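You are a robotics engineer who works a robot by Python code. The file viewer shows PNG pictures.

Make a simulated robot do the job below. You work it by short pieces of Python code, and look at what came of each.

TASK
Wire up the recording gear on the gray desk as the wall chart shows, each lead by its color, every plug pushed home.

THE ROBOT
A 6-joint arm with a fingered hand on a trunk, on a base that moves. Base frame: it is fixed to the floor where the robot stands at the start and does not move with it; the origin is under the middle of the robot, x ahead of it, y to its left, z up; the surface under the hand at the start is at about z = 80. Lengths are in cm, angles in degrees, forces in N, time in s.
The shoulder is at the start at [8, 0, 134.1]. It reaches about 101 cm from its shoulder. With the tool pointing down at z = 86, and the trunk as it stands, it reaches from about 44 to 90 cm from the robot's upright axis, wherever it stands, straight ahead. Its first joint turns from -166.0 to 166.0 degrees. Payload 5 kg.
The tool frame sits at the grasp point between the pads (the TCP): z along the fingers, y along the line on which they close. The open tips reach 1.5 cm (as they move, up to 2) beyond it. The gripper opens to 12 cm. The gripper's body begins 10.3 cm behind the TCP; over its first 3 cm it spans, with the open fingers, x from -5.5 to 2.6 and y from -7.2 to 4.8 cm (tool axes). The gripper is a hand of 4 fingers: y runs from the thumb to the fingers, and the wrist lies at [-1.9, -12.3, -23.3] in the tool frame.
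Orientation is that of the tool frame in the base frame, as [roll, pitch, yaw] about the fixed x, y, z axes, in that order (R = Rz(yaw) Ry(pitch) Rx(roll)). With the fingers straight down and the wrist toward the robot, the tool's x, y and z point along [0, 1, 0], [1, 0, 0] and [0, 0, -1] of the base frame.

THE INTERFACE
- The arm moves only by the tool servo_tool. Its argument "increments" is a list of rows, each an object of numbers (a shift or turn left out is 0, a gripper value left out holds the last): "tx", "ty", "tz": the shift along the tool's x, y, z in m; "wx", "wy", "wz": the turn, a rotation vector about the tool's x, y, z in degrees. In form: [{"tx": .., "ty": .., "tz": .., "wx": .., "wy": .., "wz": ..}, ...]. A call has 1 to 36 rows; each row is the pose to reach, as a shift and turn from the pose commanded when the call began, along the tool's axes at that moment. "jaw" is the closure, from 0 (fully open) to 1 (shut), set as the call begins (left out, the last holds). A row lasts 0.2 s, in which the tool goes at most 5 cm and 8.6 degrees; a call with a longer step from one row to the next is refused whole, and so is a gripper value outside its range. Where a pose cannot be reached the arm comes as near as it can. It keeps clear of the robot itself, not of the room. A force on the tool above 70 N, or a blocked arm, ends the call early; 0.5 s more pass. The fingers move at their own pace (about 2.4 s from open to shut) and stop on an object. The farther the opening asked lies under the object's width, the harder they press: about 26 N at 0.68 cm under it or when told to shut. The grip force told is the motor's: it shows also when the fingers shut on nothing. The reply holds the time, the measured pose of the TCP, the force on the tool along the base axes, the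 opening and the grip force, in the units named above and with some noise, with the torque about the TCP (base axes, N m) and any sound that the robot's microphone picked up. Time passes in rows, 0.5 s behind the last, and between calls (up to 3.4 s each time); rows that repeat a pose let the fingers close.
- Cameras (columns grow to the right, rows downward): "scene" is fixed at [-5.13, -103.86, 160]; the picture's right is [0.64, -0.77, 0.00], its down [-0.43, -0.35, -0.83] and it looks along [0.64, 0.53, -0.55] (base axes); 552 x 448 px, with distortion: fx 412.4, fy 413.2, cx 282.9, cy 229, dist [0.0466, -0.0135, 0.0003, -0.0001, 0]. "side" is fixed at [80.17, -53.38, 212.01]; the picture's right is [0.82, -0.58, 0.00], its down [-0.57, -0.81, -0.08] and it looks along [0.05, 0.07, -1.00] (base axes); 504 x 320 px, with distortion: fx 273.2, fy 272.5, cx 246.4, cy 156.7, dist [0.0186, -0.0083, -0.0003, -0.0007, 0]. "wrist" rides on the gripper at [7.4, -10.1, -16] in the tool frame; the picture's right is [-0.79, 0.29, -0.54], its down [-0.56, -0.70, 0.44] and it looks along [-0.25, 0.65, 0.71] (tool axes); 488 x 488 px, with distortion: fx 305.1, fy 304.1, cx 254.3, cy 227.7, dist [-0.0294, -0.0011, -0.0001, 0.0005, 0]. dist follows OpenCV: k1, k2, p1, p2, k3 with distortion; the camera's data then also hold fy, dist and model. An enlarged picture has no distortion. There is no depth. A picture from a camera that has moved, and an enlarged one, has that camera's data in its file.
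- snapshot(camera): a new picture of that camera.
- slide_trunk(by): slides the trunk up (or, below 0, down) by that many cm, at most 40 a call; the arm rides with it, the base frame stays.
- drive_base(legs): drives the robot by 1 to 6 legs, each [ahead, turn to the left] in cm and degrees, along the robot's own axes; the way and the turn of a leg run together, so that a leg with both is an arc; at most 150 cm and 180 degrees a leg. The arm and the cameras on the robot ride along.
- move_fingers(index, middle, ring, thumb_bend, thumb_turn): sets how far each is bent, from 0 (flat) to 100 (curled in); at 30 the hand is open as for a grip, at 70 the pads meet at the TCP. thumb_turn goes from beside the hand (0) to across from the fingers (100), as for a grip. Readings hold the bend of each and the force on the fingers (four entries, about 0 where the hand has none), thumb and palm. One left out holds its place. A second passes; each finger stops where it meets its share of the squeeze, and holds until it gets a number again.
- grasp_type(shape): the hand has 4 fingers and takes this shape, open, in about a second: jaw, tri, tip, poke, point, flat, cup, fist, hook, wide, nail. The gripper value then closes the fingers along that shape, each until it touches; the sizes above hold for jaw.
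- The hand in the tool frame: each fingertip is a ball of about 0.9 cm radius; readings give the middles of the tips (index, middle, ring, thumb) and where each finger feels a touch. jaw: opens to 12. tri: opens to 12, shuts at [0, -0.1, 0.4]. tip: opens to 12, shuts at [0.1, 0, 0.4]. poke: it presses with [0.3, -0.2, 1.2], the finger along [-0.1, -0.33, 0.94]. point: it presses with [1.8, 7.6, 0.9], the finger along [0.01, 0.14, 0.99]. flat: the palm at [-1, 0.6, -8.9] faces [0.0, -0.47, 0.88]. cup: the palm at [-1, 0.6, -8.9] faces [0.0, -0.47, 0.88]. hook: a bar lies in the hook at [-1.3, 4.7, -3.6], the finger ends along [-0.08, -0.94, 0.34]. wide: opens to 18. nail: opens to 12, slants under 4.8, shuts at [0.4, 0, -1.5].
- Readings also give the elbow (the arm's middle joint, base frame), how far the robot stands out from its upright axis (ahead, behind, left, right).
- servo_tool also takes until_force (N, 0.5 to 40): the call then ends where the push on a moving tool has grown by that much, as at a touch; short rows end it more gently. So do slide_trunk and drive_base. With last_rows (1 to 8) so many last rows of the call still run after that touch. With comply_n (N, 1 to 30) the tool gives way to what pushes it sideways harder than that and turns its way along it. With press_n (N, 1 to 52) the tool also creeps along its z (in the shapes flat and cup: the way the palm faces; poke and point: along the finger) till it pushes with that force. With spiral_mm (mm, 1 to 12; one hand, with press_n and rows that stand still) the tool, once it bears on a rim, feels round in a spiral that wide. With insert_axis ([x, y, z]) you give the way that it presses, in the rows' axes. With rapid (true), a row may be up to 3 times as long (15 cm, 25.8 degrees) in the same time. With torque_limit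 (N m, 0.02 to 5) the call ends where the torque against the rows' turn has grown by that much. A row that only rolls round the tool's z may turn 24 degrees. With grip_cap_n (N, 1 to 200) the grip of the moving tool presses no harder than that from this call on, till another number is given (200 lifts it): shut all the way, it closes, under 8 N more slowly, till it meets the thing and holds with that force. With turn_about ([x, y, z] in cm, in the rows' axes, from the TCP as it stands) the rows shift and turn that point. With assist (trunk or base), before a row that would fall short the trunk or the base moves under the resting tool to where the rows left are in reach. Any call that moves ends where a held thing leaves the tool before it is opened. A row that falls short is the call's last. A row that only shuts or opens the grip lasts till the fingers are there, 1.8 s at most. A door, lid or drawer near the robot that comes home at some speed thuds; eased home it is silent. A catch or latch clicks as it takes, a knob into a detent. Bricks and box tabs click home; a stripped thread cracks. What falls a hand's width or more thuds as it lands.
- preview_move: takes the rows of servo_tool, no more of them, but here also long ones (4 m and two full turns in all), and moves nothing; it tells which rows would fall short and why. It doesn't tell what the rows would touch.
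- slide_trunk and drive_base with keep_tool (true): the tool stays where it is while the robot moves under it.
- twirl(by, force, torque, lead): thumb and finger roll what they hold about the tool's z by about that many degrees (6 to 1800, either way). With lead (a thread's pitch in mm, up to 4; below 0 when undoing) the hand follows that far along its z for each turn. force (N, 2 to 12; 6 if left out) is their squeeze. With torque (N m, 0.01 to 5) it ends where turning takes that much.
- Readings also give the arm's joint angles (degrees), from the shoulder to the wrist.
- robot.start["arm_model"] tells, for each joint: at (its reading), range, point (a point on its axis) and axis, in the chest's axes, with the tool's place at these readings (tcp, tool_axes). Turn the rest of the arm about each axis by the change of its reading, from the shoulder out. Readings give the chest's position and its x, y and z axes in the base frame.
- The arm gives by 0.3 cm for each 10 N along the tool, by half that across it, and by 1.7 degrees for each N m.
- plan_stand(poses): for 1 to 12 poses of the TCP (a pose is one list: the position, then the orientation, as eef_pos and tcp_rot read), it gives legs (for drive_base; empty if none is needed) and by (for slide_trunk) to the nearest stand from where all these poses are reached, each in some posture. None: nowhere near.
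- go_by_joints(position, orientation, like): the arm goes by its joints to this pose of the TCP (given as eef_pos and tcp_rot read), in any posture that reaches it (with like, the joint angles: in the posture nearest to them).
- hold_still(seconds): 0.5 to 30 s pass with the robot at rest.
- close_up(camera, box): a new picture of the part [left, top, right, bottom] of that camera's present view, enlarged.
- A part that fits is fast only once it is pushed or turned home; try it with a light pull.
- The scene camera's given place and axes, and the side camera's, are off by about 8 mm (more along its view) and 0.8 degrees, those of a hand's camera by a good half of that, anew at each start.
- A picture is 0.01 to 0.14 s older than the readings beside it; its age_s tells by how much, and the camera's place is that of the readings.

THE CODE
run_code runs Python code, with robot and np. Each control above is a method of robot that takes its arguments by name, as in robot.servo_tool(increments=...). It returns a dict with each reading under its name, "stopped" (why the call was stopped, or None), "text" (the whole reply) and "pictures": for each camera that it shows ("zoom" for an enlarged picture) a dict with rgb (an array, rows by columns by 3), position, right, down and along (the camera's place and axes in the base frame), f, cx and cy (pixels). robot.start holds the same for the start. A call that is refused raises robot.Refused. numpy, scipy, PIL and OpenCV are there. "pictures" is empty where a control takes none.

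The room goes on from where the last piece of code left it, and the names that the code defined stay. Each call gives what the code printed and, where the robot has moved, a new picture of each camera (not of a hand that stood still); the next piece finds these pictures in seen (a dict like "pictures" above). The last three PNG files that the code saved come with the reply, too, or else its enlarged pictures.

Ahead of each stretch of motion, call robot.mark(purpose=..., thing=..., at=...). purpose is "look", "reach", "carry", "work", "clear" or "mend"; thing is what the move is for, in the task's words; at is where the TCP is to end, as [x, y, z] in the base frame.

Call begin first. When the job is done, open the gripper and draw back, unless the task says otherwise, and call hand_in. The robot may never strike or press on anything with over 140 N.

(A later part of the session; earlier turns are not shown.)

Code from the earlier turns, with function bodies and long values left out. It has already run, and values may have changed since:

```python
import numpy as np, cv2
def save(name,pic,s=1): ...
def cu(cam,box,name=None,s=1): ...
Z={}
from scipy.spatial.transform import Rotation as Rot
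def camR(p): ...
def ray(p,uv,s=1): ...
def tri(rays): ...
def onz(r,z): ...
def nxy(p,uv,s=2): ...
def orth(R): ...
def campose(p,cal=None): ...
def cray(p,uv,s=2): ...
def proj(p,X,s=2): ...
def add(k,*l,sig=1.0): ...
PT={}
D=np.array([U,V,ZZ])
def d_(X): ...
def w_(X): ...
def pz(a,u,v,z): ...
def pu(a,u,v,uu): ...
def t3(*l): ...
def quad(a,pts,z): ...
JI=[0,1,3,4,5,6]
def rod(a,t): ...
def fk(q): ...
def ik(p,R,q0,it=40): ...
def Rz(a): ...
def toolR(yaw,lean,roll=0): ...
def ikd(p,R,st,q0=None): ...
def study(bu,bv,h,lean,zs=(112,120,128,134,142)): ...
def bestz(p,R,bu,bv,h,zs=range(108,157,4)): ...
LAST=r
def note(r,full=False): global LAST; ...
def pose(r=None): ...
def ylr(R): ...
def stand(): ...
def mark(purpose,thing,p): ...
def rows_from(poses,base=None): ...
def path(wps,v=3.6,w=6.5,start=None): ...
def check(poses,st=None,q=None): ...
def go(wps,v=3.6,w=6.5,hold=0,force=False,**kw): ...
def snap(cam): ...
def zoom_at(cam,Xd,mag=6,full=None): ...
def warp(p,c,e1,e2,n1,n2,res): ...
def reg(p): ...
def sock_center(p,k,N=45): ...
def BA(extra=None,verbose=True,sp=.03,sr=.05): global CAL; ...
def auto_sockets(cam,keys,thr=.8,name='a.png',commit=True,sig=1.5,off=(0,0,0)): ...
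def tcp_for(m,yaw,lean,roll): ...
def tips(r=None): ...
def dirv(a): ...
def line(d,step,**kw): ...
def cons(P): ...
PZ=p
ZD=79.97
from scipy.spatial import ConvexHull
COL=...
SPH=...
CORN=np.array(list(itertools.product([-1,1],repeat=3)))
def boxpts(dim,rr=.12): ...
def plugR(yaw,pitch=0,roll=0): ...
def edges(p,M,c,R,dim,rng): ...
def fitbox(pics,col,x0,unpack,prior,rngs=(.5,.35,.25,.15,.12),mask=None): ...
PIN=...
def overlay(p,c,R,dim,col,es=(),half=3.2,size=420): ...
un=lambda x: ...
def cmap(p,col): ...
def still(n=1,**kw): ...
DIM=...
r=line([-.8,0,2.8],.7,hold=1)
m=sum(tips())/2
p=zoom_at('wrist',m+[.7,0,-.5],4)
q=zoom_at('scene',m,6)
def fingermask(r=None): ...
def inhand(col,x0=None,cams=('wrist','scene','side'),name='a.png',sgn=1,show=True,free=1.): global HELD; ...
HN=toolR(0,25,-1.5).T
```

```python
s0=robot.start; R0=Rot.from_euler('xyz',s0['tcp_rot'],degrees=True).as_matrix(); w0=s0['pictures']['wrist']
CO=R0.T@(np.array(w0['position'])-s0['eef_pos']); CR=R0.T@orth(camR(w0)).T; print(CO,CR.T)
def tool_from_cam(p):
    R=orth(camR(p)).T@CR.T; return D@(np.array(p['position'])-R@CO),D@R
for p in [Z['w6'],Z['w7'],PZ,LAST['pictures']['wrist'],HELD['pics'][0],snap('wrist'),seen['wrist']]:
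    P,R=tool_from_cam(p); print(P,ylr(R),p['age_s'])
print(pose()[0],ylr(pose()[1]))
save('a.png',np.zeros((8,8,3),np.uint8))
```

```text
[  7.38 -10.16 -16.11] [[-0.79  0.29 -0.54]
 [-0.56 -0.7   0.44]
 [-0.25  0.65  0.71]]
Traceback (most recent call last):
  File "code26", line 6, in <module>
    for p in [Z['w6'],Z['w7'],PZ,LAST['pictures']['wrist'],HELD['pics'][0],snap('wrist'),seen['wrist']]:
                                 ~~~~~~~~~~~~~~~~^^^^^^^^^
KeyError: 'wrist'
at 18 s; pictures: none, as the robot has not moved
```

```python
for p in [Z['w6'],Z['w7'],PZ,HELD['pics'][0],snap('wrist'),seen['wrist']]:
    P,R=tool_from_cam(p); print(P,ylr(R),p['age_s'])
print(pose()[0],ylr(pose()[1]))
p=HELD['pics'][0]; P,R=pose(); a,b=tips()
print(proj(p,np.array([a,b])@D,1), p['f'])
im=p['rgb'].copy()
for X in (a,b):
    q=proj(p,w_(X),1)[0]; cv2.circle(im,tuple(q.round().astype(int).tolist()),int(.92*p['f']/((w_(X)-p['position'])@p['along'])),(255,255,0),1)
ims=[im]
for p in HELD['pics'][1:]:
    im=cv2.resize(p['rgb'],None,fx=4,fy=4,interpolation=cv2.INTER_CUBIC)
    for X in (a,b):
        q=proj(p,w_(X),4)[0]; cv2.circle(im,tuple(q.round().astype(int).tolist()),int(4*.92*p['f']/((w_(X)-p['position'])@p['along'])),(255,255,0),1)
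    q=proj(p,w_((a+b)/2),4)[0].astype(int); ims.append(im[q[1]-244:q[1]+244,q[0]-180:q[0]+180])
save('a.png',np.hstack(ims))
```

```text
[ 76.78 -47.97 114.21] [90.46 -0.02  0.03] 0.039
[84.71  8.91 88.76] [-6.16 25.2  -0.45] 0.04
[87.05  9.42 81.54] [-5.69 25.17 -1.39] 0.042
[86.15  9.44 84.39] [-5.69 24.98 -1.5 ] 0.053
[86.15  9.44 84.39] [-5.69 24.98 -1.5 ] 0.053
[86.15  9.44 84.39] [-5.69 24.98 -1.5 ] 0.053
[86.26  9.59 84.45] [-5.6  25.01 -1.54]
[[314.11 180.66]
 [281.47 316.52]] 1206.4
at 18 s; pictures: a.png
```

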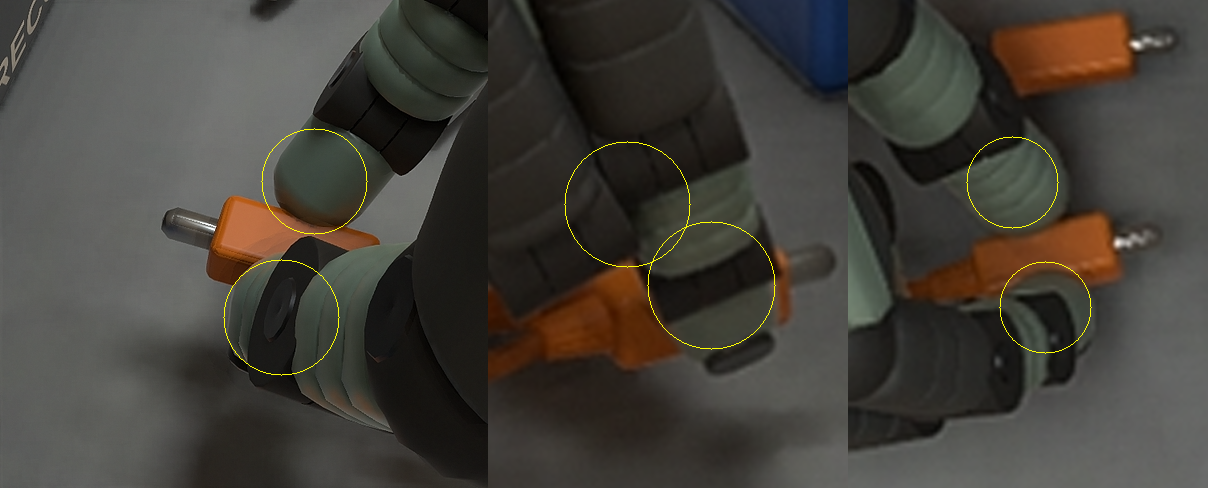

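```python
def fkpose(r=None):
    r=r or LAST; P,R,_,_=fk(np.array(r['joint angles'])[JI]); C=orth(np.array(r['chest axes']).T); return D@(np.array(r['chest position'])+C@P),D@C@R
print('fk',fkpose()[0],ylr(fkpose()[1]))
for i in range(2):
    r=still(2,jaw=1,grip_cap_n=200); print('fk',fkpose()[0],ylr(fkpose()[1]),r['fingertips'])
    P,R=tool_from_cam(snap('wrist')); print('cam',P,ylr(R))
p=zoom_at('wrist',sum(tips())/2+[.7,0,-.5],4); save('a.png',p)
```

```text
fk [86.21  9.68 84.43] [-5.61 25.04 -1.44]
t18.3 p[86.26  9.59 84.43] ylr[-5.6 24.9 -1.5] F[-1.   0.7  0. ] T[-0.01 -0.03  0.02] w0.62 g11.7 ff[10.9, 0.1, 10.2] 
    mean force: [-0.02, 0.0, -0.15]
    touch: [[0.17, 0.42, 0.49], -, -, [0.03, -0.79, 0.49]]
    joints allow a turn about the tool's z of: [50.0, -290.0]
fk [86.19  9.66 84.37] [-5.61 24.96 -1.5 ] [[0.21, 1.02, 0.5], [-1.08, -0.33, -7.02], [-3.22, -0.52, -7.79], [0.0, -1.54, 0.3]]
cam [86.15  9.43 84.38] [-5.7  24.98 -1.53]
t18.8 p[86.27  9.59 84.44] ylr[-5.7 25.  -1.6] F[ 0.4 -0.1  0.3] T[-0.    0.01  0.  ] w0.64 g11.5 ff[11.1, 0.0, 10.3] 
    mean force: [0.13, -0.24, -0.24]
    touch: [[0.19, 0.42, 0.47], -, -, [-0.01, -0.83, 0.57]]
    joints allow a turn about the tool's z of: [50.0, -290.0]
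fk [86.19  9.66 84.37] [-5.61 24.96 -1.5 ] [[0.21, 1.02, 0.5], [-1.08, -0.33, -7.02], [-3.22, -0.52, -7.79], [0.03, -1.52, 0.26]]
cam [86.15  9.43 84.38] [-5.7  24.98 -1.53]
at 19 s; pictures: scene, wrist, side, a.png
```

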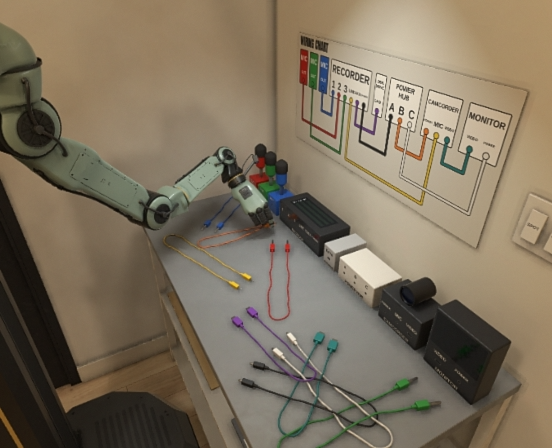

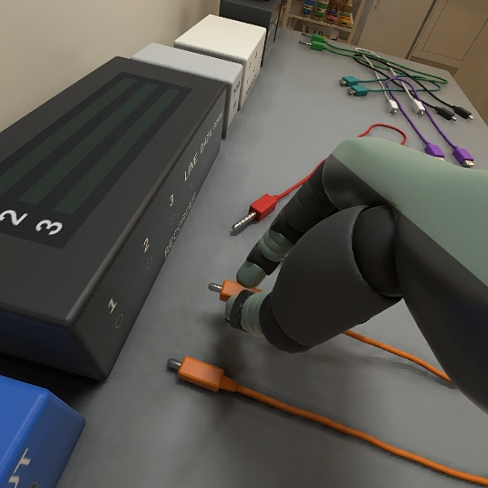

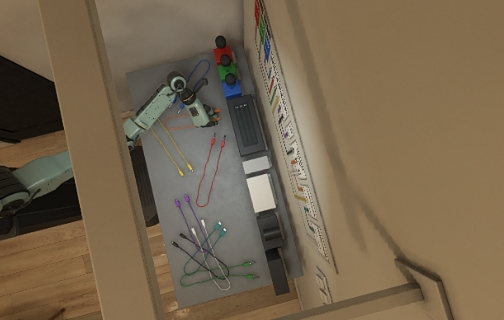

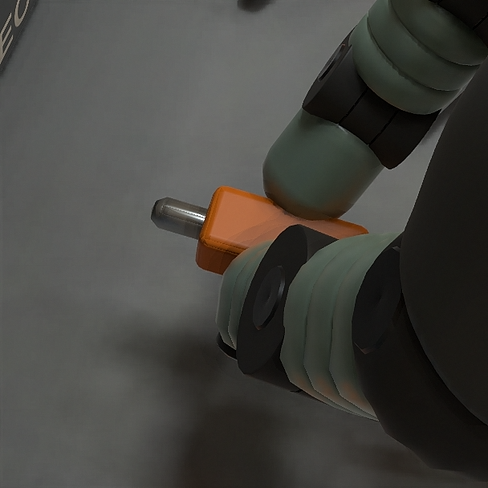

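```python
def repose(p,P,R):
    Rw=D.T@R; p['rep']=(np.array(p['position']),camR(p)); p['position']=w_(P)+Rw@CO; A=(Rw@CR).T; p['right'],p['down'],p['along']=A; return p
auto_sockets('wrist',['r1','r2','r3','rL','rD','rP'],name='b.png')
known=[(np.array([76.78,-47.97,114.21]),(D@np.array([54.63,-72.15,114.26]),D@Rot.from_euler('xyz',[-180,-.07,69.52],degrees=True).as_matrix())),
(np.array([84.71,8.91,88.76]),(np.array([84.63,8.99,88.9]),toolR(-6.2,25.1,-.5))),
(np.array([87.05,9.42,81.54]),(np.array([86.86,9.57,81.56]),toolR(-5.65,25.08,-1.42))),
(np.array([86.15,9.43,84.38]),(np.array([86.26,9.59,84.44]),toolR(-5.63,24.98,-1.54)))]
print('with reported poses'); BA(cons)
for k,p in Z.items():
    if p.get('cam')=='wrist' and 'rep' not in p:
        P,_=tool_from_cam(p)
        for a,(Pn,Rn) in known:
            if np.linalg.norm(P-a)<.1: repose(p,Pn,Rn)
print('with readings'); BA(cons)
_snap,_zoom=snap,zoom_at
def snap(cam):
    p=robot.snapshot(camera=cam)['pictures'][cam]; p['cam']=cam
    return repose(p,*pose()) if cam=='wrist' else p
def zoom_at(cam,Xd,mag=6,full=None):
    p=_zoom(cam,Xd,mag,full)
    return repose(p,*pose()) if p is not None and cam=='wrist' else p
x=inhand('or')
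```

```text
r1 [-0.17 -0.26] 0.88; r2 [-0.27 -0.26] 0.89; r3 [-0.36 -0.26] 0.93; rL [-0.47 -0.28] 0.90; rD [-0.59 -0.29] 0.83; rP [-0.6   0.02] 0.16; 
with reported poses
{'scene': array([ 0.11, -0.38, -0.57, -0.36,  0.81,  1.06]), 'side': array([-0.02, -0.04, -0.34,  0.16,  0.01,  0.46]), 'wrist': array([ 0.29,  0.21, -0.22, -0.22,  0.14,  0.35])} rms 0.39 sd wrist [0.1  0.08 0.13 0.07 0.08 0.08] sd hA [0.05 0.05 0.13] nz [0.07 0.03 0.03 0.05 0.08 0.12]
mR [93.17 38.71 83.45]; r1 [93.4  13.55 83.45]; hA [ 93.74 -24.33  83.45]; oP [ 94.1  -66.44  83.46]; or1top [87.96 14.3  81.05]; or2top [87.5   9.34 81.05]; c4 [109.05 -71.67  79.97]; 
with readings
{'scene': array([ 0.2 , -0.44, -0.32, -0.33,  0.85,  1.06]), 'side': array([ 0.01, -0.11, -0.12,  0.16,  0.02,  0.5 ]), 'wrist': array([ 0.23,  0.17, -0.07, -0.17,  0.15,  0.43])} rms 0.39 sd wrist [0.1  0.08 0.14 0.07 0.08 0.08] sd hA [0.05 0.05 0.13] nz [0.05 0.07 0.04 0.08 0.06 0.09]
mR [93.15 38.69 83.41]; r1 [93.4  13.59 83.4 ]; hA [ 93.77 -24.23  83.41]; oP [ 94.16 -66.29  83.42]; or1top [87.96 14.32 81.02]; or2top [87.5   9.37 81.02]; c4 [109.06 -71.52  79.96]; 
inhand [ 0.23 -0.02 -0.56  3.35 -0.77 -3.86] n 28 tip [89.14  9.67 83.55] ypr [-2.4 -0.8 -4. ]
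at 19 s; pictures: b.png, a.png
```

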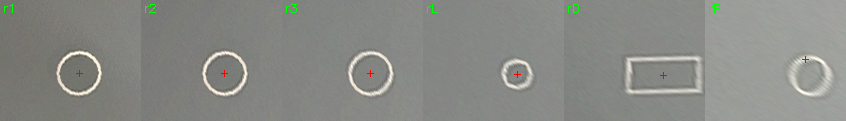

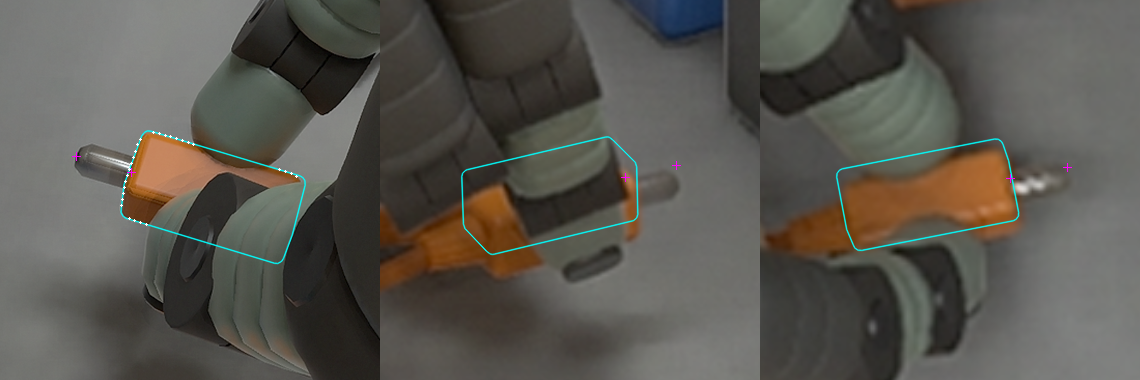

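```python
a,b=tips(); ims=[]; FP=[]
for cam,s in (('wrist',1),('scene',5),('side',6)):
    p=zoom_at(cam,(a+b)/2,6); FP.append(p)
    im=cv2.resize(p['rgb'],None,fx=s,fy=s,interpolation=cv2.INTER_CUBIC) if s>1 else p['rgb'].copy(); im=(255*(im/255.)**.6).astype(np.uint8)
    q0=proj(p,w_((a+b)/2),s)[0].astype(int); x0,y0=(max(0,q0[0]-200),max(0,q0[1]-244)) if s>1 else (44,0)
    for X in (a,b):
        q=proj(p,w_(X),s)[0]; rr=s*.84*p['f']/((w_(X)-p['position'])@p['along']); print(cam,(q-[x0,y0]).round(1),round(rr,1))
        cv2.circle(im,tuple((q*16).round().astype(int).tolist()),int(rr*16),(255,255,0),1,cv2.LINE_AA,4)
    ims.append(im[y0:y0+488,x0:x0+400])
save('a.png',np.hstack(ims))
```

```text
wrist [222.9 150.6] 72.7
wrist [175.2 344.4] 79.4
scene [250.9 299.5] 73.2
scene [150.6 190.5] 72.2
side [223.4 337. ] 63.3
side [177.9 151.8] 63.3
at 19 s; pictures: a.png
```

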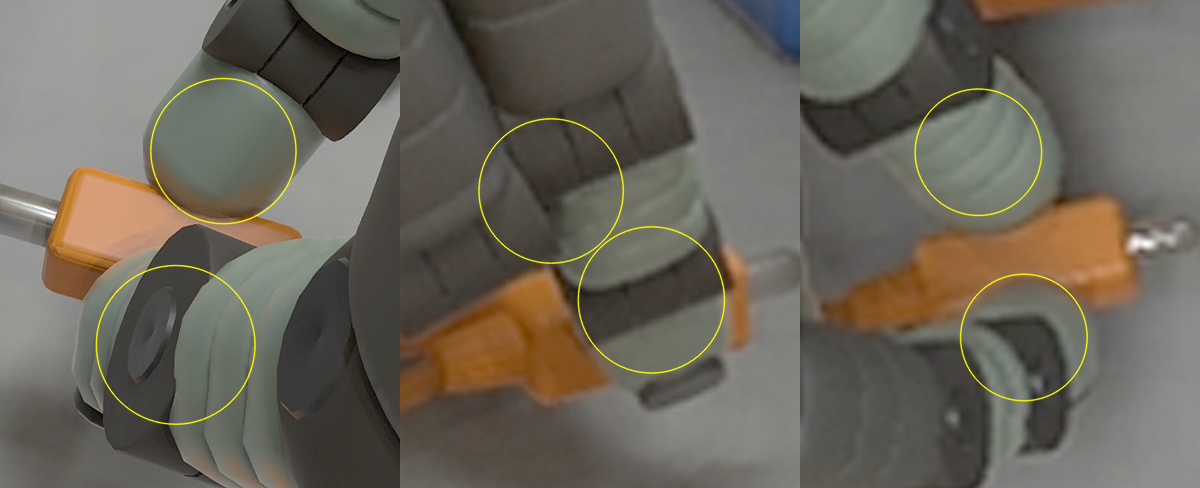

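```python
def inhand(col,x0=None,cams=('wrist','scene','side'),use=(0,1,2),name='a.png',show=True,free=1.,sy=.2,size=360,socks=None):
    P,R=pose(); a,b=tips(); m=(a+b)/2; Rn=R@HN; dim=DIM[col]
    un=lambda x:(m+Rn@x[:3],Rn@plugR(*x[3:]),dim)
    x0=np.array([.3,-.12,-.75,0,0,0]) if x0 is None else np.array(x0,float)
    pr=lambda x:np.r_[(x[0]-x0[0])/1,(x[1]+.1)/sy,(x[2]-x0[2])/.5,(x[3]-x0[3])/(6*free),(x[4]-x0[4])/(6*free),(x[5]-x0[5])/(3*free)]
    pics=[zoom_at(c,m+Rn@[1.2,0,-.5],4 if c=='wrist' else 6) for c in cams]
    mk=fingermask(); x,E=fitbox([pics[i] for i in use],col,x0,un,pr,mask=mk,rngs=(.35,.25,.15,.12)); c,Rp,_=un(x)
    tip=c+Rp[:,0]*(dim[0]/2+PIN[col][0]); e=Rot.from_matrix(Rp).as_euler('ZYX',degrees=True)*[1,-1,1]
    print('inhand',x.round(2),'n',[len(k) for k in E],'tip',tip.round(2),'ypr',e.round(1))
    global HELD; HELD=dict(col=col,c=R.T@(c-P),R=R.T@Rp,x=x,pics=pics)
    if show: save(name,np.hstack([overlay(p,c,Rp,dim,col,E[use.index(i)] if i in use else (),size=size,sock=socks) for i,p in enumerate(pics)]))
    return x
def overlay(p,c,R,dim,col,es=(),half=3.2,size=420,sock=None):
    s=2; im=cv2.resize(p['rgb'],None,fx=s,fy=s,interpolation=cv2.INTER_CUBIC); im=np.clip(255*(im/255.)**.7,0,255).astype(np.uint8)
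    half=half+(PIN[col][0]-1)*.4
    cc=proj(p,w_(c+R[:,0]*(PIN[col][0]*.5+(.7 if sock else 0))),s)[0]; sc=s*p['f']/np.linalg.norm(w_(c)-p['position']); k=size/(2*half*sc)
    A=np.array([[k,0,size/2-k*cc[0]],[0,k,size/2-k*cc[1]]]); im=cv2.warpAffine(im,A,(size,size),flags=cv2.INTER_AREA)
    P=lambda X:(proj(p,np.atleast_2d(X)@D,s)*k+A[:,2])
    pl=lambda uv,cl:cv2.polylines(im,[(uv[ConvexHull(uv).vertices]*16).round().astype(np.int32)],True,cl,1,cv2.LINE_AA,4)
    pl(P(c+boxpts(dim)@R.T),(0,255,255)); L,w,h=PIN[col]
    if w==h: Q=np.r_[SPH*w/2+[L-w/2,0,0],SPH*[0,w/2,w/2]]
    else: Q=(CORN+[1,0,0])*[L/2,w/2,h/2]
    pl(P(c+(Q+[dim[0]/2,0,0])@R.T),(255,0,255))
    if sock: cv2.drawMarker(im,tuple(P(d_(PT[sock]))[0].round().astype(int).tolist()),(255,255,0),cv2.MARKER_CROSS,7)
    for e in es: q=((e[4]+.5)*s-.5)*k+A[:,2]; cv2.circle(im,tuple(q.round().astype(int).tolist()),1,(255,255,255),-1)
    return im
FY=.55
def goal(k,gap,roll=0,dv=0,dz=0,pitch=0):
    Rp=plugR(FY,pitch,roll); col=HELD['col']; tip=d_(PT[k])-dirv(FY)*gap+[0,dv,dz]; c=tip-Rp[:,0]*(DIM[col][0]/2+PIN[col][0])
    R=Rp@HELD['R'].T; return tuple(c-R@HELD['c'])+tuple(ylr(R))
x=inhand('or')
g=goal('hB',1.2,roll=-3); print(np.round(g,2))
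mark('carry','orange lead, first plug to power hub B',g[:3])
r=go([(83,3,95,-12,25,0),(82,-17,98,-12,25,0),(86,-28,89,g[3]-2,25,0),g],hold=1)
x=inhand('or',x,socks='hB',name='b.png')
```

```text
inhand [ 0.27 -0.19 -0.86  4.55  0.94 -2.61] n [28, 26, 44] tip [89.16  9.54 83.32] ypr [-1.2  0.9 -2.7]
[ 89.75 -29.28  84.57  -3.97  24.1   -1.96]
n 19 margin -4 [ -27.   31.   90.  -51. -119.  111.] err 0.00 maxdq 7 elbow z 98 end [  8.  26.  80. -38. -81.  92.]
Traceback (most recent call last):
  File "code31", line 35, in <module>
    r=go([(83,3,95,-12,25,0),(82,-17,98,-12,25,0),(86,-28,89,g[3]-2,25,0),g],hold=1)
  File "code14", line 46, in go
    if not check(ps) and not force: raise Exception('infeasible')
                                    ^^^^^^^^^^^^^^^^^^^^^^^^^^^^^
Exception: infeasible
at 19 s; pictures: a.png
```

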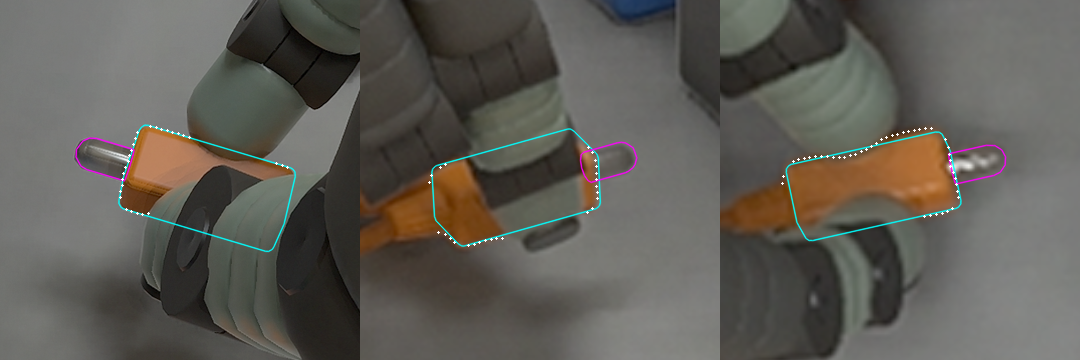

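```python
r=go([(83.5,3,94,2,25,0),(83,-17,97,4,25,0),(86,-28,89,g[3],25,0),g],hold=1)
x=inhand('or',x,socks='hB',name='b.png')
```

```text
n 18 margin 5 [ -25.   25.   99.  -47. -110.   99.] err 0.00 maxdq 9 elbow z 97 end [  8.  26.  80. -38. -81.  92.]
t20.8 p[83.36 -3.19 95.57] ylr[ 3.4 24.8 -0.1] F[ 0.5  1.2 -0.2] T[-0.09 -0.02  0.01] w0.01 g17.0 ff[0.0, 0.0, 0.0] STOP:stopped in row 8: the held thing left the tool; the commanded pose is now the measured one
    joints allow a turn about the tool's z of: [10.0, -190.0]
    heard: thud
    stopped in row 8: the held thing left the tool; the commanded pose is now the measured one
inhand [ 0.27 -0.1  -0.86  4.55  0.94 -2.61] n [0, 0, 0] tip [86.27 -2.76 94.36] ypr [ 7.9  0.8 -1.2]
at 21 s; pictures: scene, wrist, side, b.png
```

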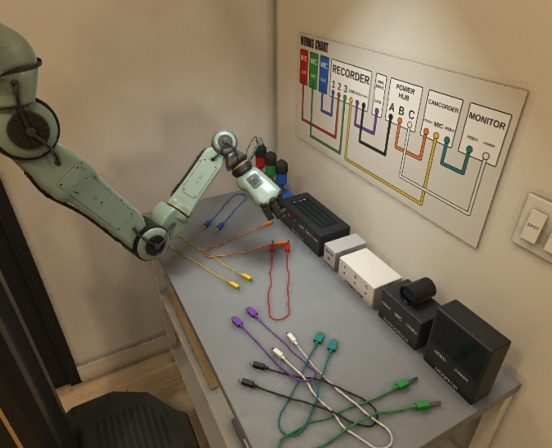

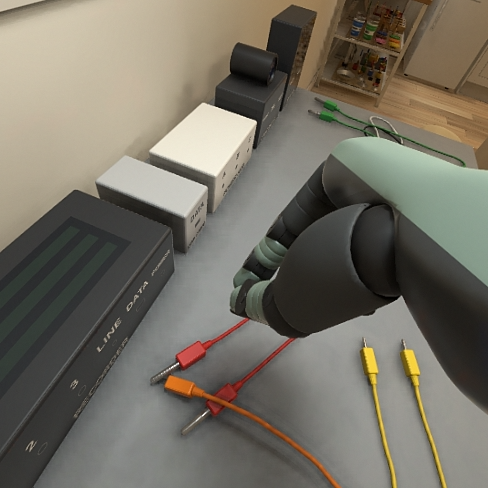

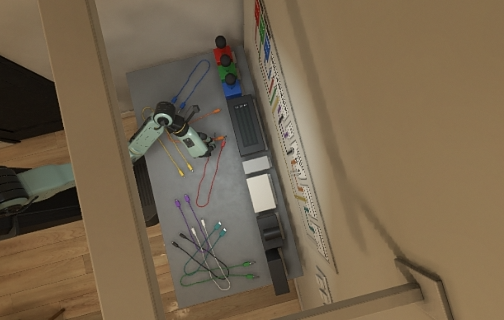

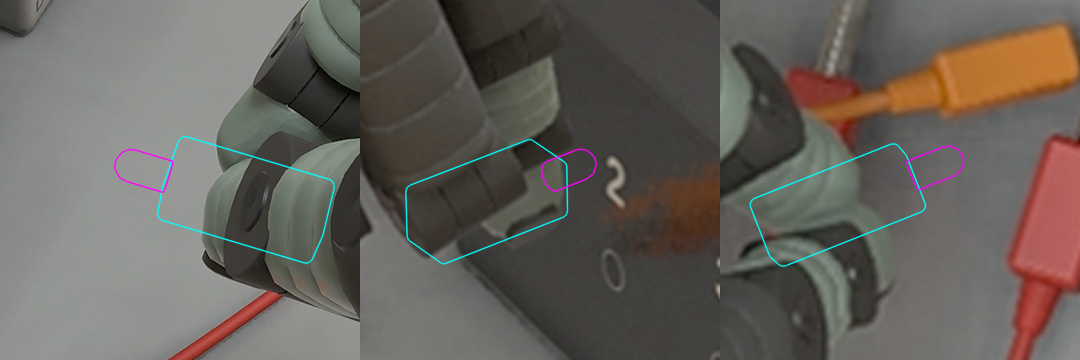

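```python
print(LAST['fingertips'])
A=zoom_at('wrist',[85,1,81],4); B=zoom_at('scene',[85,1,81],6)
save('a.png',np.hstack([cv2.resize(A['rgb'],(600,600),interpolation=cv2.INTER_CUBIC),cv2.resize(B['rgb'][74:374,126:426],(600,600),interpolation=cv2.INTER_CUBIC)]))
m=sum(tips())/2
C=zoom_at('wrist',m,6); E_=zoom_at('scene',m,6); F_=zoom_at('side',m,6)
g_=lambda im:(255*(im/255.)**.6).astype(np.uint8)
save('b.png',g_(np.hstack([cv2.resize(C['rgb'],(400,400)),cv2.resize(E_['rgb'][149:299,201:351],(400,400),interpolation=cv2.INTER_CUBIC),cv2.resize(F_['rgb'][100:220,192:312],(400,400),interpolation=cv2.INTER_CUBIC)])))
```

```text
[[0.22, 0.73, 0.57], [-1.07, -0.39, -5.52], [-3.38, -0.77, -6.54], [0.03, -1.03, 0.39]]
at 21 s; pictures: a.png, b.png
```

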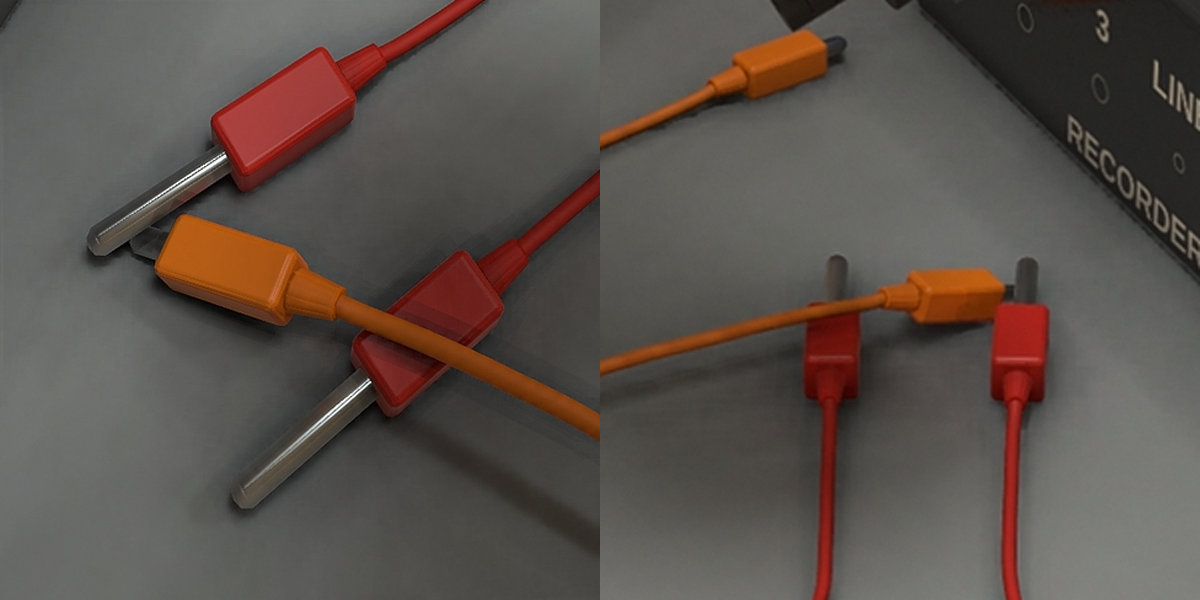

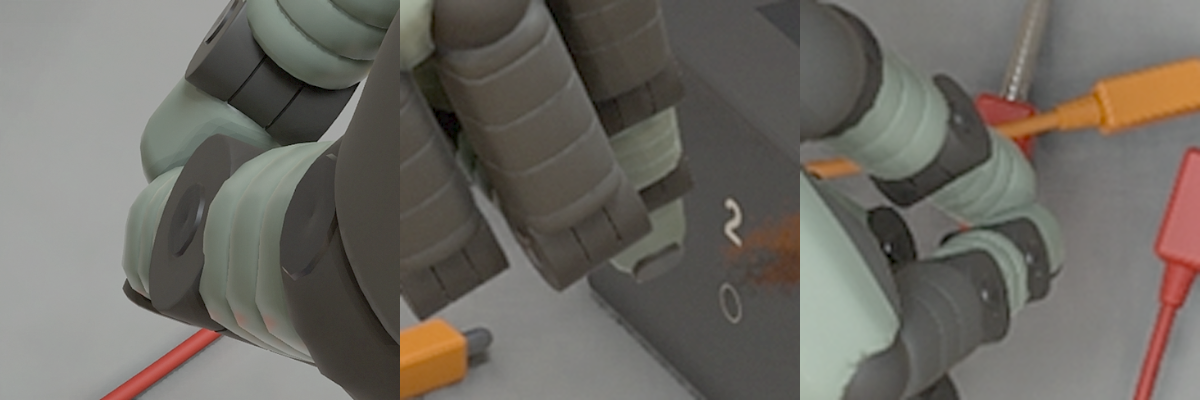

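```python
mark('mend','orange lead, plug',[86,12,90])
r=note(robot.grasp_type(shape='nail')); print(r['fingertips'],r['bend'])
r=go([(85.5,12.5,89,-5,10,0)],jaw=.8,hold=2); print(r['fingertips'],r['bend'])
def handviews(name='b.png',sz=420):
    m=sum(tips())/2
    C=zoom_at('wrist',m,3); E_=zoom_at('scene',m,6); F_=zoom_at('side',m,6)
    def cr(p,h):
        q=proj(p,w_(m),1)[0].astype(int); return cv2.resize(p['rgb'][max(0,q[1]-h):q[1]+h,max(0,q[0]-h):q[0]+h],(sz,sz),interpolation=cv2.INTER_CUBIC)
    save(name,g_(np.hstack([cv2.resize(C['rgb'],(sz,sz)),cr(E_,95),cr(F_,75)])))
handviews()
```

```text
t21.9 p[83.26 -3.52 95.57] ylr[ 3.5 24.8  0.1] F[-1.2 -0.5 -0.2] T[-0.01 -0.    0.01] w11.38 g0.0 ff[0.1, 0.0, 0.0] 
[[0.01, 6.21, 0.54], [-1.07, -0.39, -5.52], [-3.3, -0.82, -6.56], [-0.02, -6.56, 0.29]] [33.0, 93.0, 95.0, 32.0, 100.0]
n 9 margin -0 [ -29.   39.   71.  -42. -115.  111.] err 0.00 maxdq 10 elbow z 99 end [ -31.   44.   59.  -39. -115.  117.]
Traceback (most recent call last):
  File "code34", line 4, in <module>
    r=go([(85.5,12.5,89,-5,10,0)],jaw=.8,hold=2); print(r['fingertips'],r['bend'])
  File "code14", line 46, in go
    if not check(ps) and not force: raise Exception('infeasible')
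                                    ^^^^^^^^^^^^^^^^^^^^^^^^^^^^^
Exception: infeasible
at 22 s; pictures: scene, wrist, side
```

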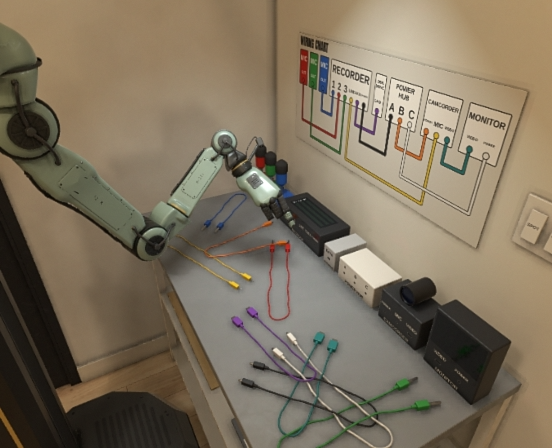

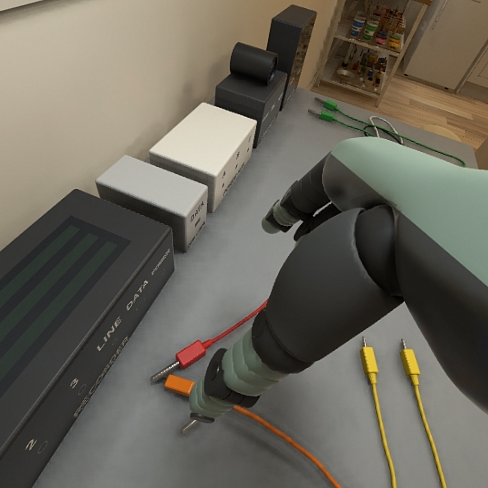

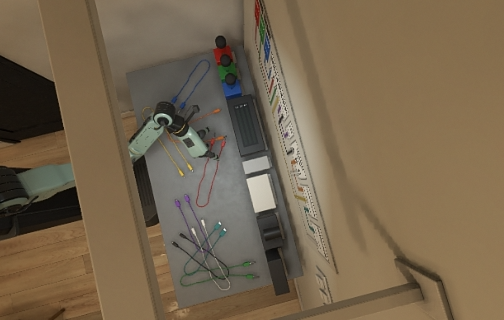

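```python
def handviews(name='b.png',sz=420):
    m=sum(tips())/2
    C=zoom_at('wrist',m,3); E_=zoom_at('scene',m,6); F_=zoom_at('side',m,6)
    def cr(p,h):
        q=proj(p,w_(m),1)[0].astype(int); return cv2.resize(p['rgb'][max(0,q[1]-h):q[1]+h,max(0,q[0]-h):q[0]+h],(sz,sz),interpolation=cv2.INTER_CUBIC)
    save(name,g_(np.hstack([cv2.resize(C['rgb'],(sz,sz)),cr(E_,105),cr(F_,80)])))
r=go([(86.5,13.8,85.5,-5,12,0)],jaw=.8,hold=2); print(r['fingertips'],r['bend'])
handviews()
```

```text
n 10 margin 3 [ -27.   32.   83.  -44. -112.  106.] err 0.00 maxdq 11 elbow z 98 end [ -32.   46.   50.  -37. -108.  123.]
t24.5 p[86.62 13.97 85.51] ylr[-5.1 11.9 -0.2] F[ 0.5 -0.5  0.4] T[ 0.01  0.   -0.02] w2.56 g0.0 ff[0.0, 0.0, 0.1] 
    mean force: [0.14, 0.38, -0.04]
    joints allow a turn about the tool's z of: [30.0, -250.0]
[[0.41, 2.01, -1.51], [-1.07, -0.39, -5.52], [-3.3, -0.82, -6.56], [0.31, -2.28, -1.69]] [72.0, 93.0, 95.0, 48.0, 100.0]
at 24 s; pictures: scene, wrist, side, b.png
```

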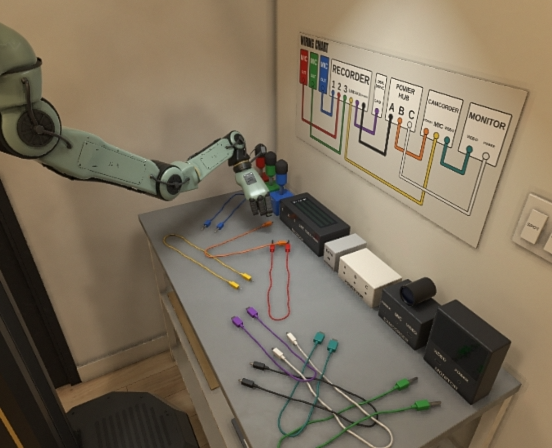

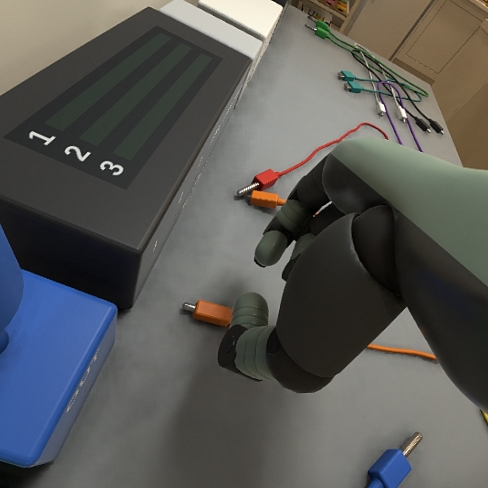

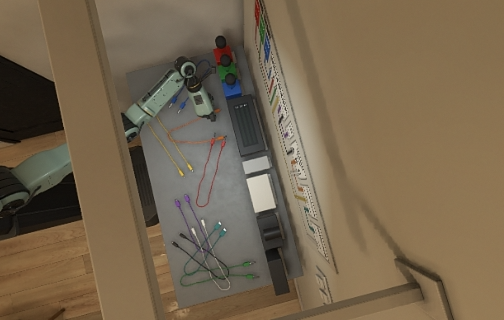

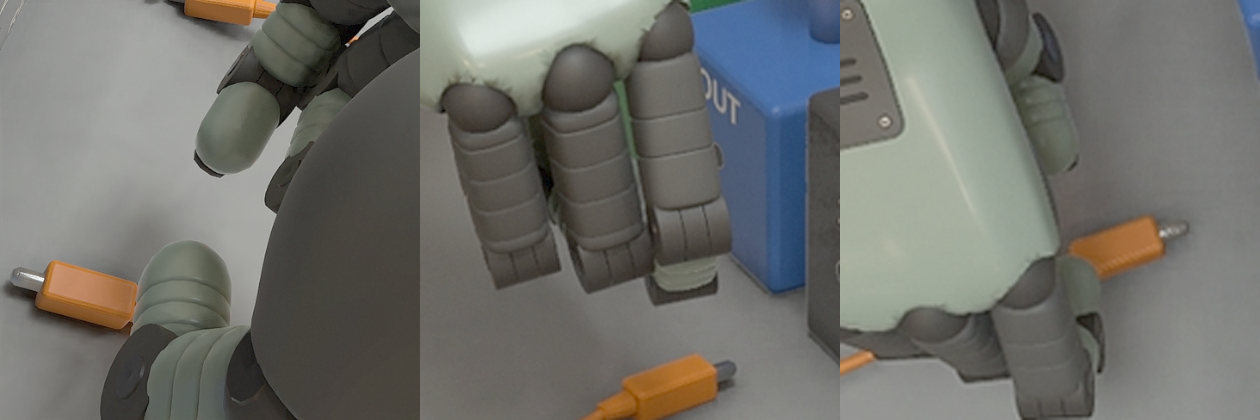

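```python
def locate(col,c0,yaw0,cams=('wrist','side'),name='a.png',full=False,rngs=(.6,.4,.25,.15,.12),size=330,pics=None):
    dim=DIM[col]; c0=np.array(c0,float)
    if full: un=lambda x:(x[:3],plugR(*x[3:]),dim); x0=np.r_[c0,yaw0]; pr=lambda x:(x-x0)/[2,2,.5,20,10,8]
    else: un=lambda x:(np.array([x[0],x[1],ZD+dim[2]/2]),plugR(x[2]),dim); x0=np.r_[c0[:2],yaw0]; pr=lambda x:(x-x0)/[2,2,20]
    pics=pics or [zoom_at(c,un(x0)[0],4 if c=='wrist' else 6) for c in cams]; pics=[p for p in pics if p is not None]
    x,E=fitbox(pics,col,x0,un,pr,rngs=rngs,mask=fingermask()); print(col,x.round(2),[len(e) for e in E])
    save(name,np.hstack([overlay(p,*un(x),col,e,size=size) for p,e in zip(pics,E)])); return x
x=locate('or',[87.96,14.3],-4.7,cams=('wrist','side','scene'))
```

```text
or [87.83 14.37  5.75] [78, 59, 67]
at 24 s; pictures: a.png
```

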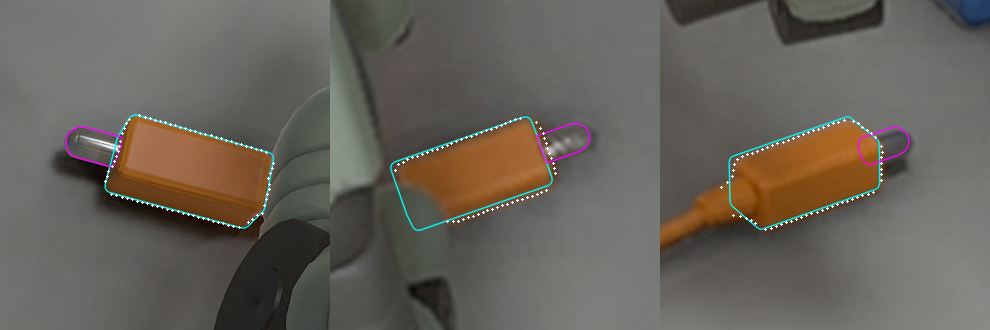

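```python
f=np.array(LAST['fingertips']); MID=(f[0]+f[3])/2
c=np.array([x[0],x[1],0])-.15*dirv(x[2])
mark('reach','orange lead, first plug',[c[0],c[1],79.4])
go([tcp_for([c[0],c[1],ZD+1.65],x[2],10,-1)],v=2.2)
r=line([0,0,-1.0],.15,until_force=3); print(r['fingertips'],tips())
handviews()
```

```text
n 5 margin 8 [ -32.   46.   48.  -37. -107.  123.] err 0.01 maxdq 4 elbow z 108 end [-32.  46.  41. -38. -96. 119.]
t25.8 p[87.7  14.18 79.96] ylr[ 6.1  9.8 -1.1] F[0.8 0.2 0.8] T[-0.01  0.01 -0.04] w2.51 g0.1 ff[0.1, 0.0, 0.0] 
    joints allow a turn about the tool's z of: [10.0, -210.0]
t27.8 p[87.62 14.11 79.39] ylr[ 5.9 10.1 -0.7] F[ 1.  -0.8  2.9] T[ 0.05  0.02 -0.02] w2.56 g0.1 ff[0.0, 0.1, 2.3] STOP:stopped in row 7: the force on the tool changed by as much as was asked; the commanded pose now lies on the row's line, as far along as the tool got
    touch: [-, -, -, [-0.19, -1.73, -0.69]]
    joints allow a turn about the tool's z of: [10.0, -210.0]
    stopped in row 7: the force on the tool changed by as much as was asked; the commanded pose now lies on the row's line, as far along as the tool got
[[0.34, 2.2, -1.46], [-1.07, -0.39, -5.52], [-3.3, -0.82, -6.56], [0.35, -2.21, -1.69]] (array([87.92, 11.95, 80.91]), array([87.44, 16.33, 81.09]))
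at 28 s; pictures: scene, wrist, side, b.png
```

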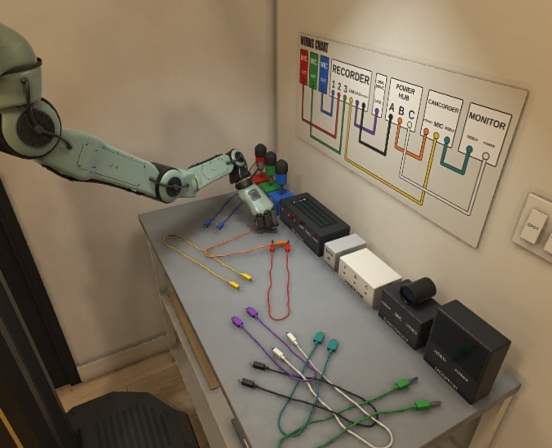

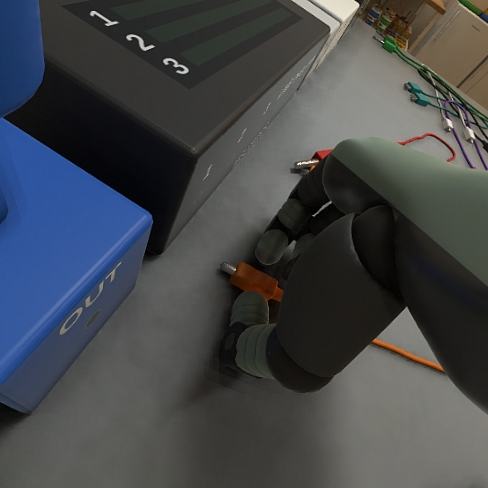

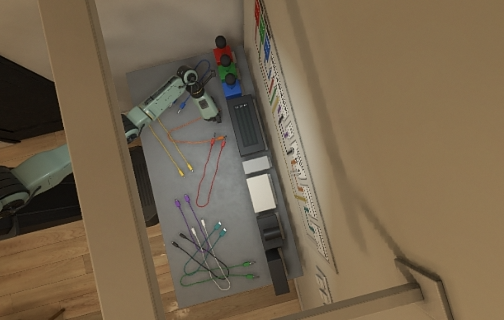

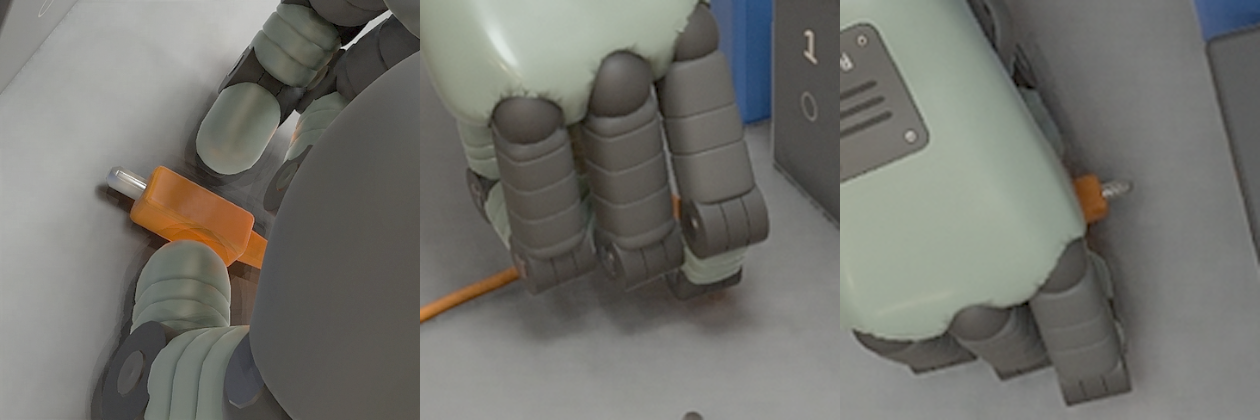

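```python
r=still(6,jaw=1,grip_cap_n=5,press_n=3); print(r['fingertips'],tips())
handviews()
```

```text
t30.8 p[87.58 14.19 79.36] ylr[ 5.9 10.1 -0.8] F[-0.1  0.9  2.7] T[-0.02 -0.02  0.01] w0.82 g5.1 ff[4.0, 0.0, 5.4] 
    mean force: [0.1, 0.25, 2.66]
    touch: [[0.47, 0.52, -1.44], -, -, [0.22, -0.8, -1.46]]
    joints allow a turn about the tool's z of: [10.0, -210.0]
[[0.53, 1.17, -1.47], [-1.06, -0.25, -6.81], [-3.26, -0.6, -7.64], [0.33, -1.46, -1.7]] (array([87.96, 13.08, 80.92]), array([87.46, 15.67, 81.07]))
at 31 s; pictures: scene, wrist, side, b.png
```

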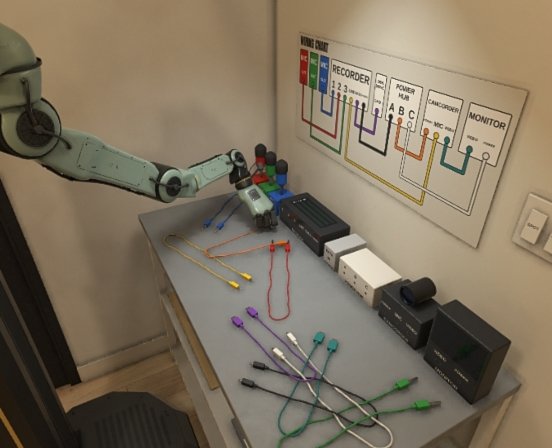

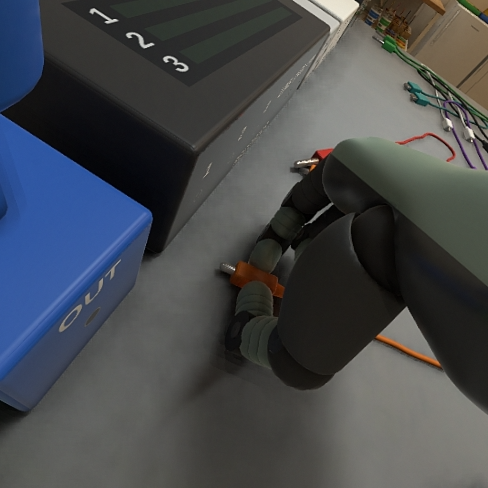

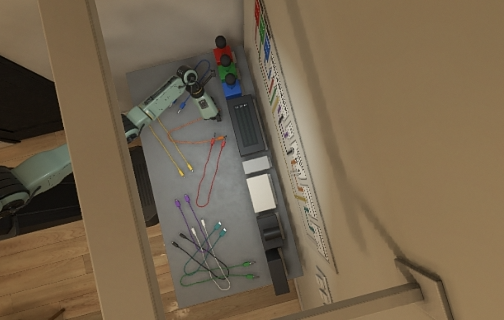

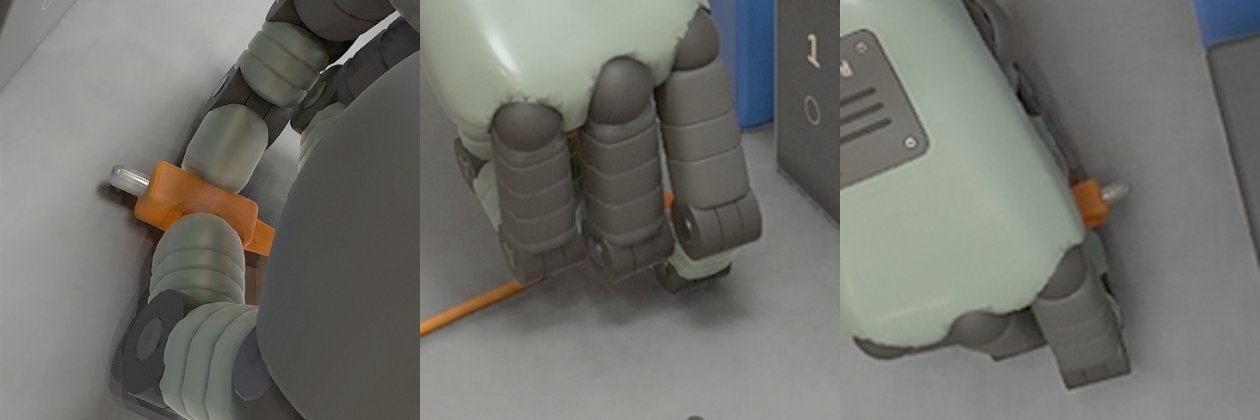

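```python
mark('carry','orange lead, first plug to power hub B',pose()[0]+[-.5,0,2.4])
r=line([-.5,0,2.4],.8); print(r['fingertips'])
r=still(4,grip_cap_n=200); print(r['fingertips'])
HN=toolR(0,10,-.8).T
def fingermask(r=None):
    r=r or LAST; P,R=pose(r); f=np.array(r['fingertips']); S=[]; nail=r['shape']=='nail'
    for t in np.linspace(0,1,5):
        S.append((P+R@(f[3]+t*np.array([0,-2.3,-.5] if nail else [-.1,-1.5,-1.8])),.98+.3*t)); S.append((P+R@(f[0]+t*np.array([.1,2.1,-.6] if nail else [.1,1.2,-1.9])),.9+.25*t))
    if nail: S+=[(P+R@(f[3]+np.array([0,-2.9,-2.2])),1.3),(P+R@(f[3]+np.array([0,-3.4,-4.5])),1.5)]
    else: S+=[(P+R@(f[3]+np.array([0,-2.2,-3.5])),1.3),(P+R@(f[3]+np.array([0,-2.6,-6])),1.5)]
    cache={}
    def m(p,q):
        if id(p) not in cache: cache[id(p)]=(proj(p,np.array([s[0] for s in S])@D,1),np.array([s[1]*p['f']/((w_(s[0])-p['position'])@p['along']) for s in S]))
        c,rr=cache[id(p)]; return (np.linalg.norm(c-q,axis=1)<rr*1.03).any()
    return m
x=inhand('or',[.15,-.1,-.55,0,0,0])
```

```text
t32.1 p[87.18 14.18 81.58] ylr[ 5.9 10.  -0.8] F[-0.3 -0.  -0.4] T[ 0.01  0.   -0.01] w0.67 g3.1 ff[3.2, 0.0, 3.2] 
    touch: [[0.47, 0.43, -1.45], -, -, [0.36, -0.74, -1.57]]
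    joints allow a turn about the tool's z of: [20.0, -220.0]
[[0.49, 1.16, -1.38], [-1.08, -0.41, -6.41], [-3.37, -0.67, -7.29], [0.27, -1.57, -1.57]]
t33.0 p[87.19 14.19 81.61] ylr[ 5.9 10.  -0.8] F[-0.3 -0.7  0.1] T[-0.01  0.03 -0.01] w0.65 g11.8 ff[10.3, 0.1, 10.3] 
    mean force: [0.11, -0.27, 0.01]
    touch: [[0.35, 0.53, -1.24], -, -, [0.18, -0.76, -1.43]]
    joints allow a turn about the tool's z of: [20.0, -220.0]
[[0.5, 1.09, -1.5], [-1.17, -0.27, -6.9], [-3.3, -0.53, -7.7], [0.33, -1.52, -1.76]]
inhand [ 0.25 -0.08 -0.44  0.67 -4.73  2.88] n [29, 4, 23] tip [89.88 14.66 82.65] ypr [ 6.6 -4.7  2.9]
at 33 s; pictures: scene, wrist, side, a.png
```

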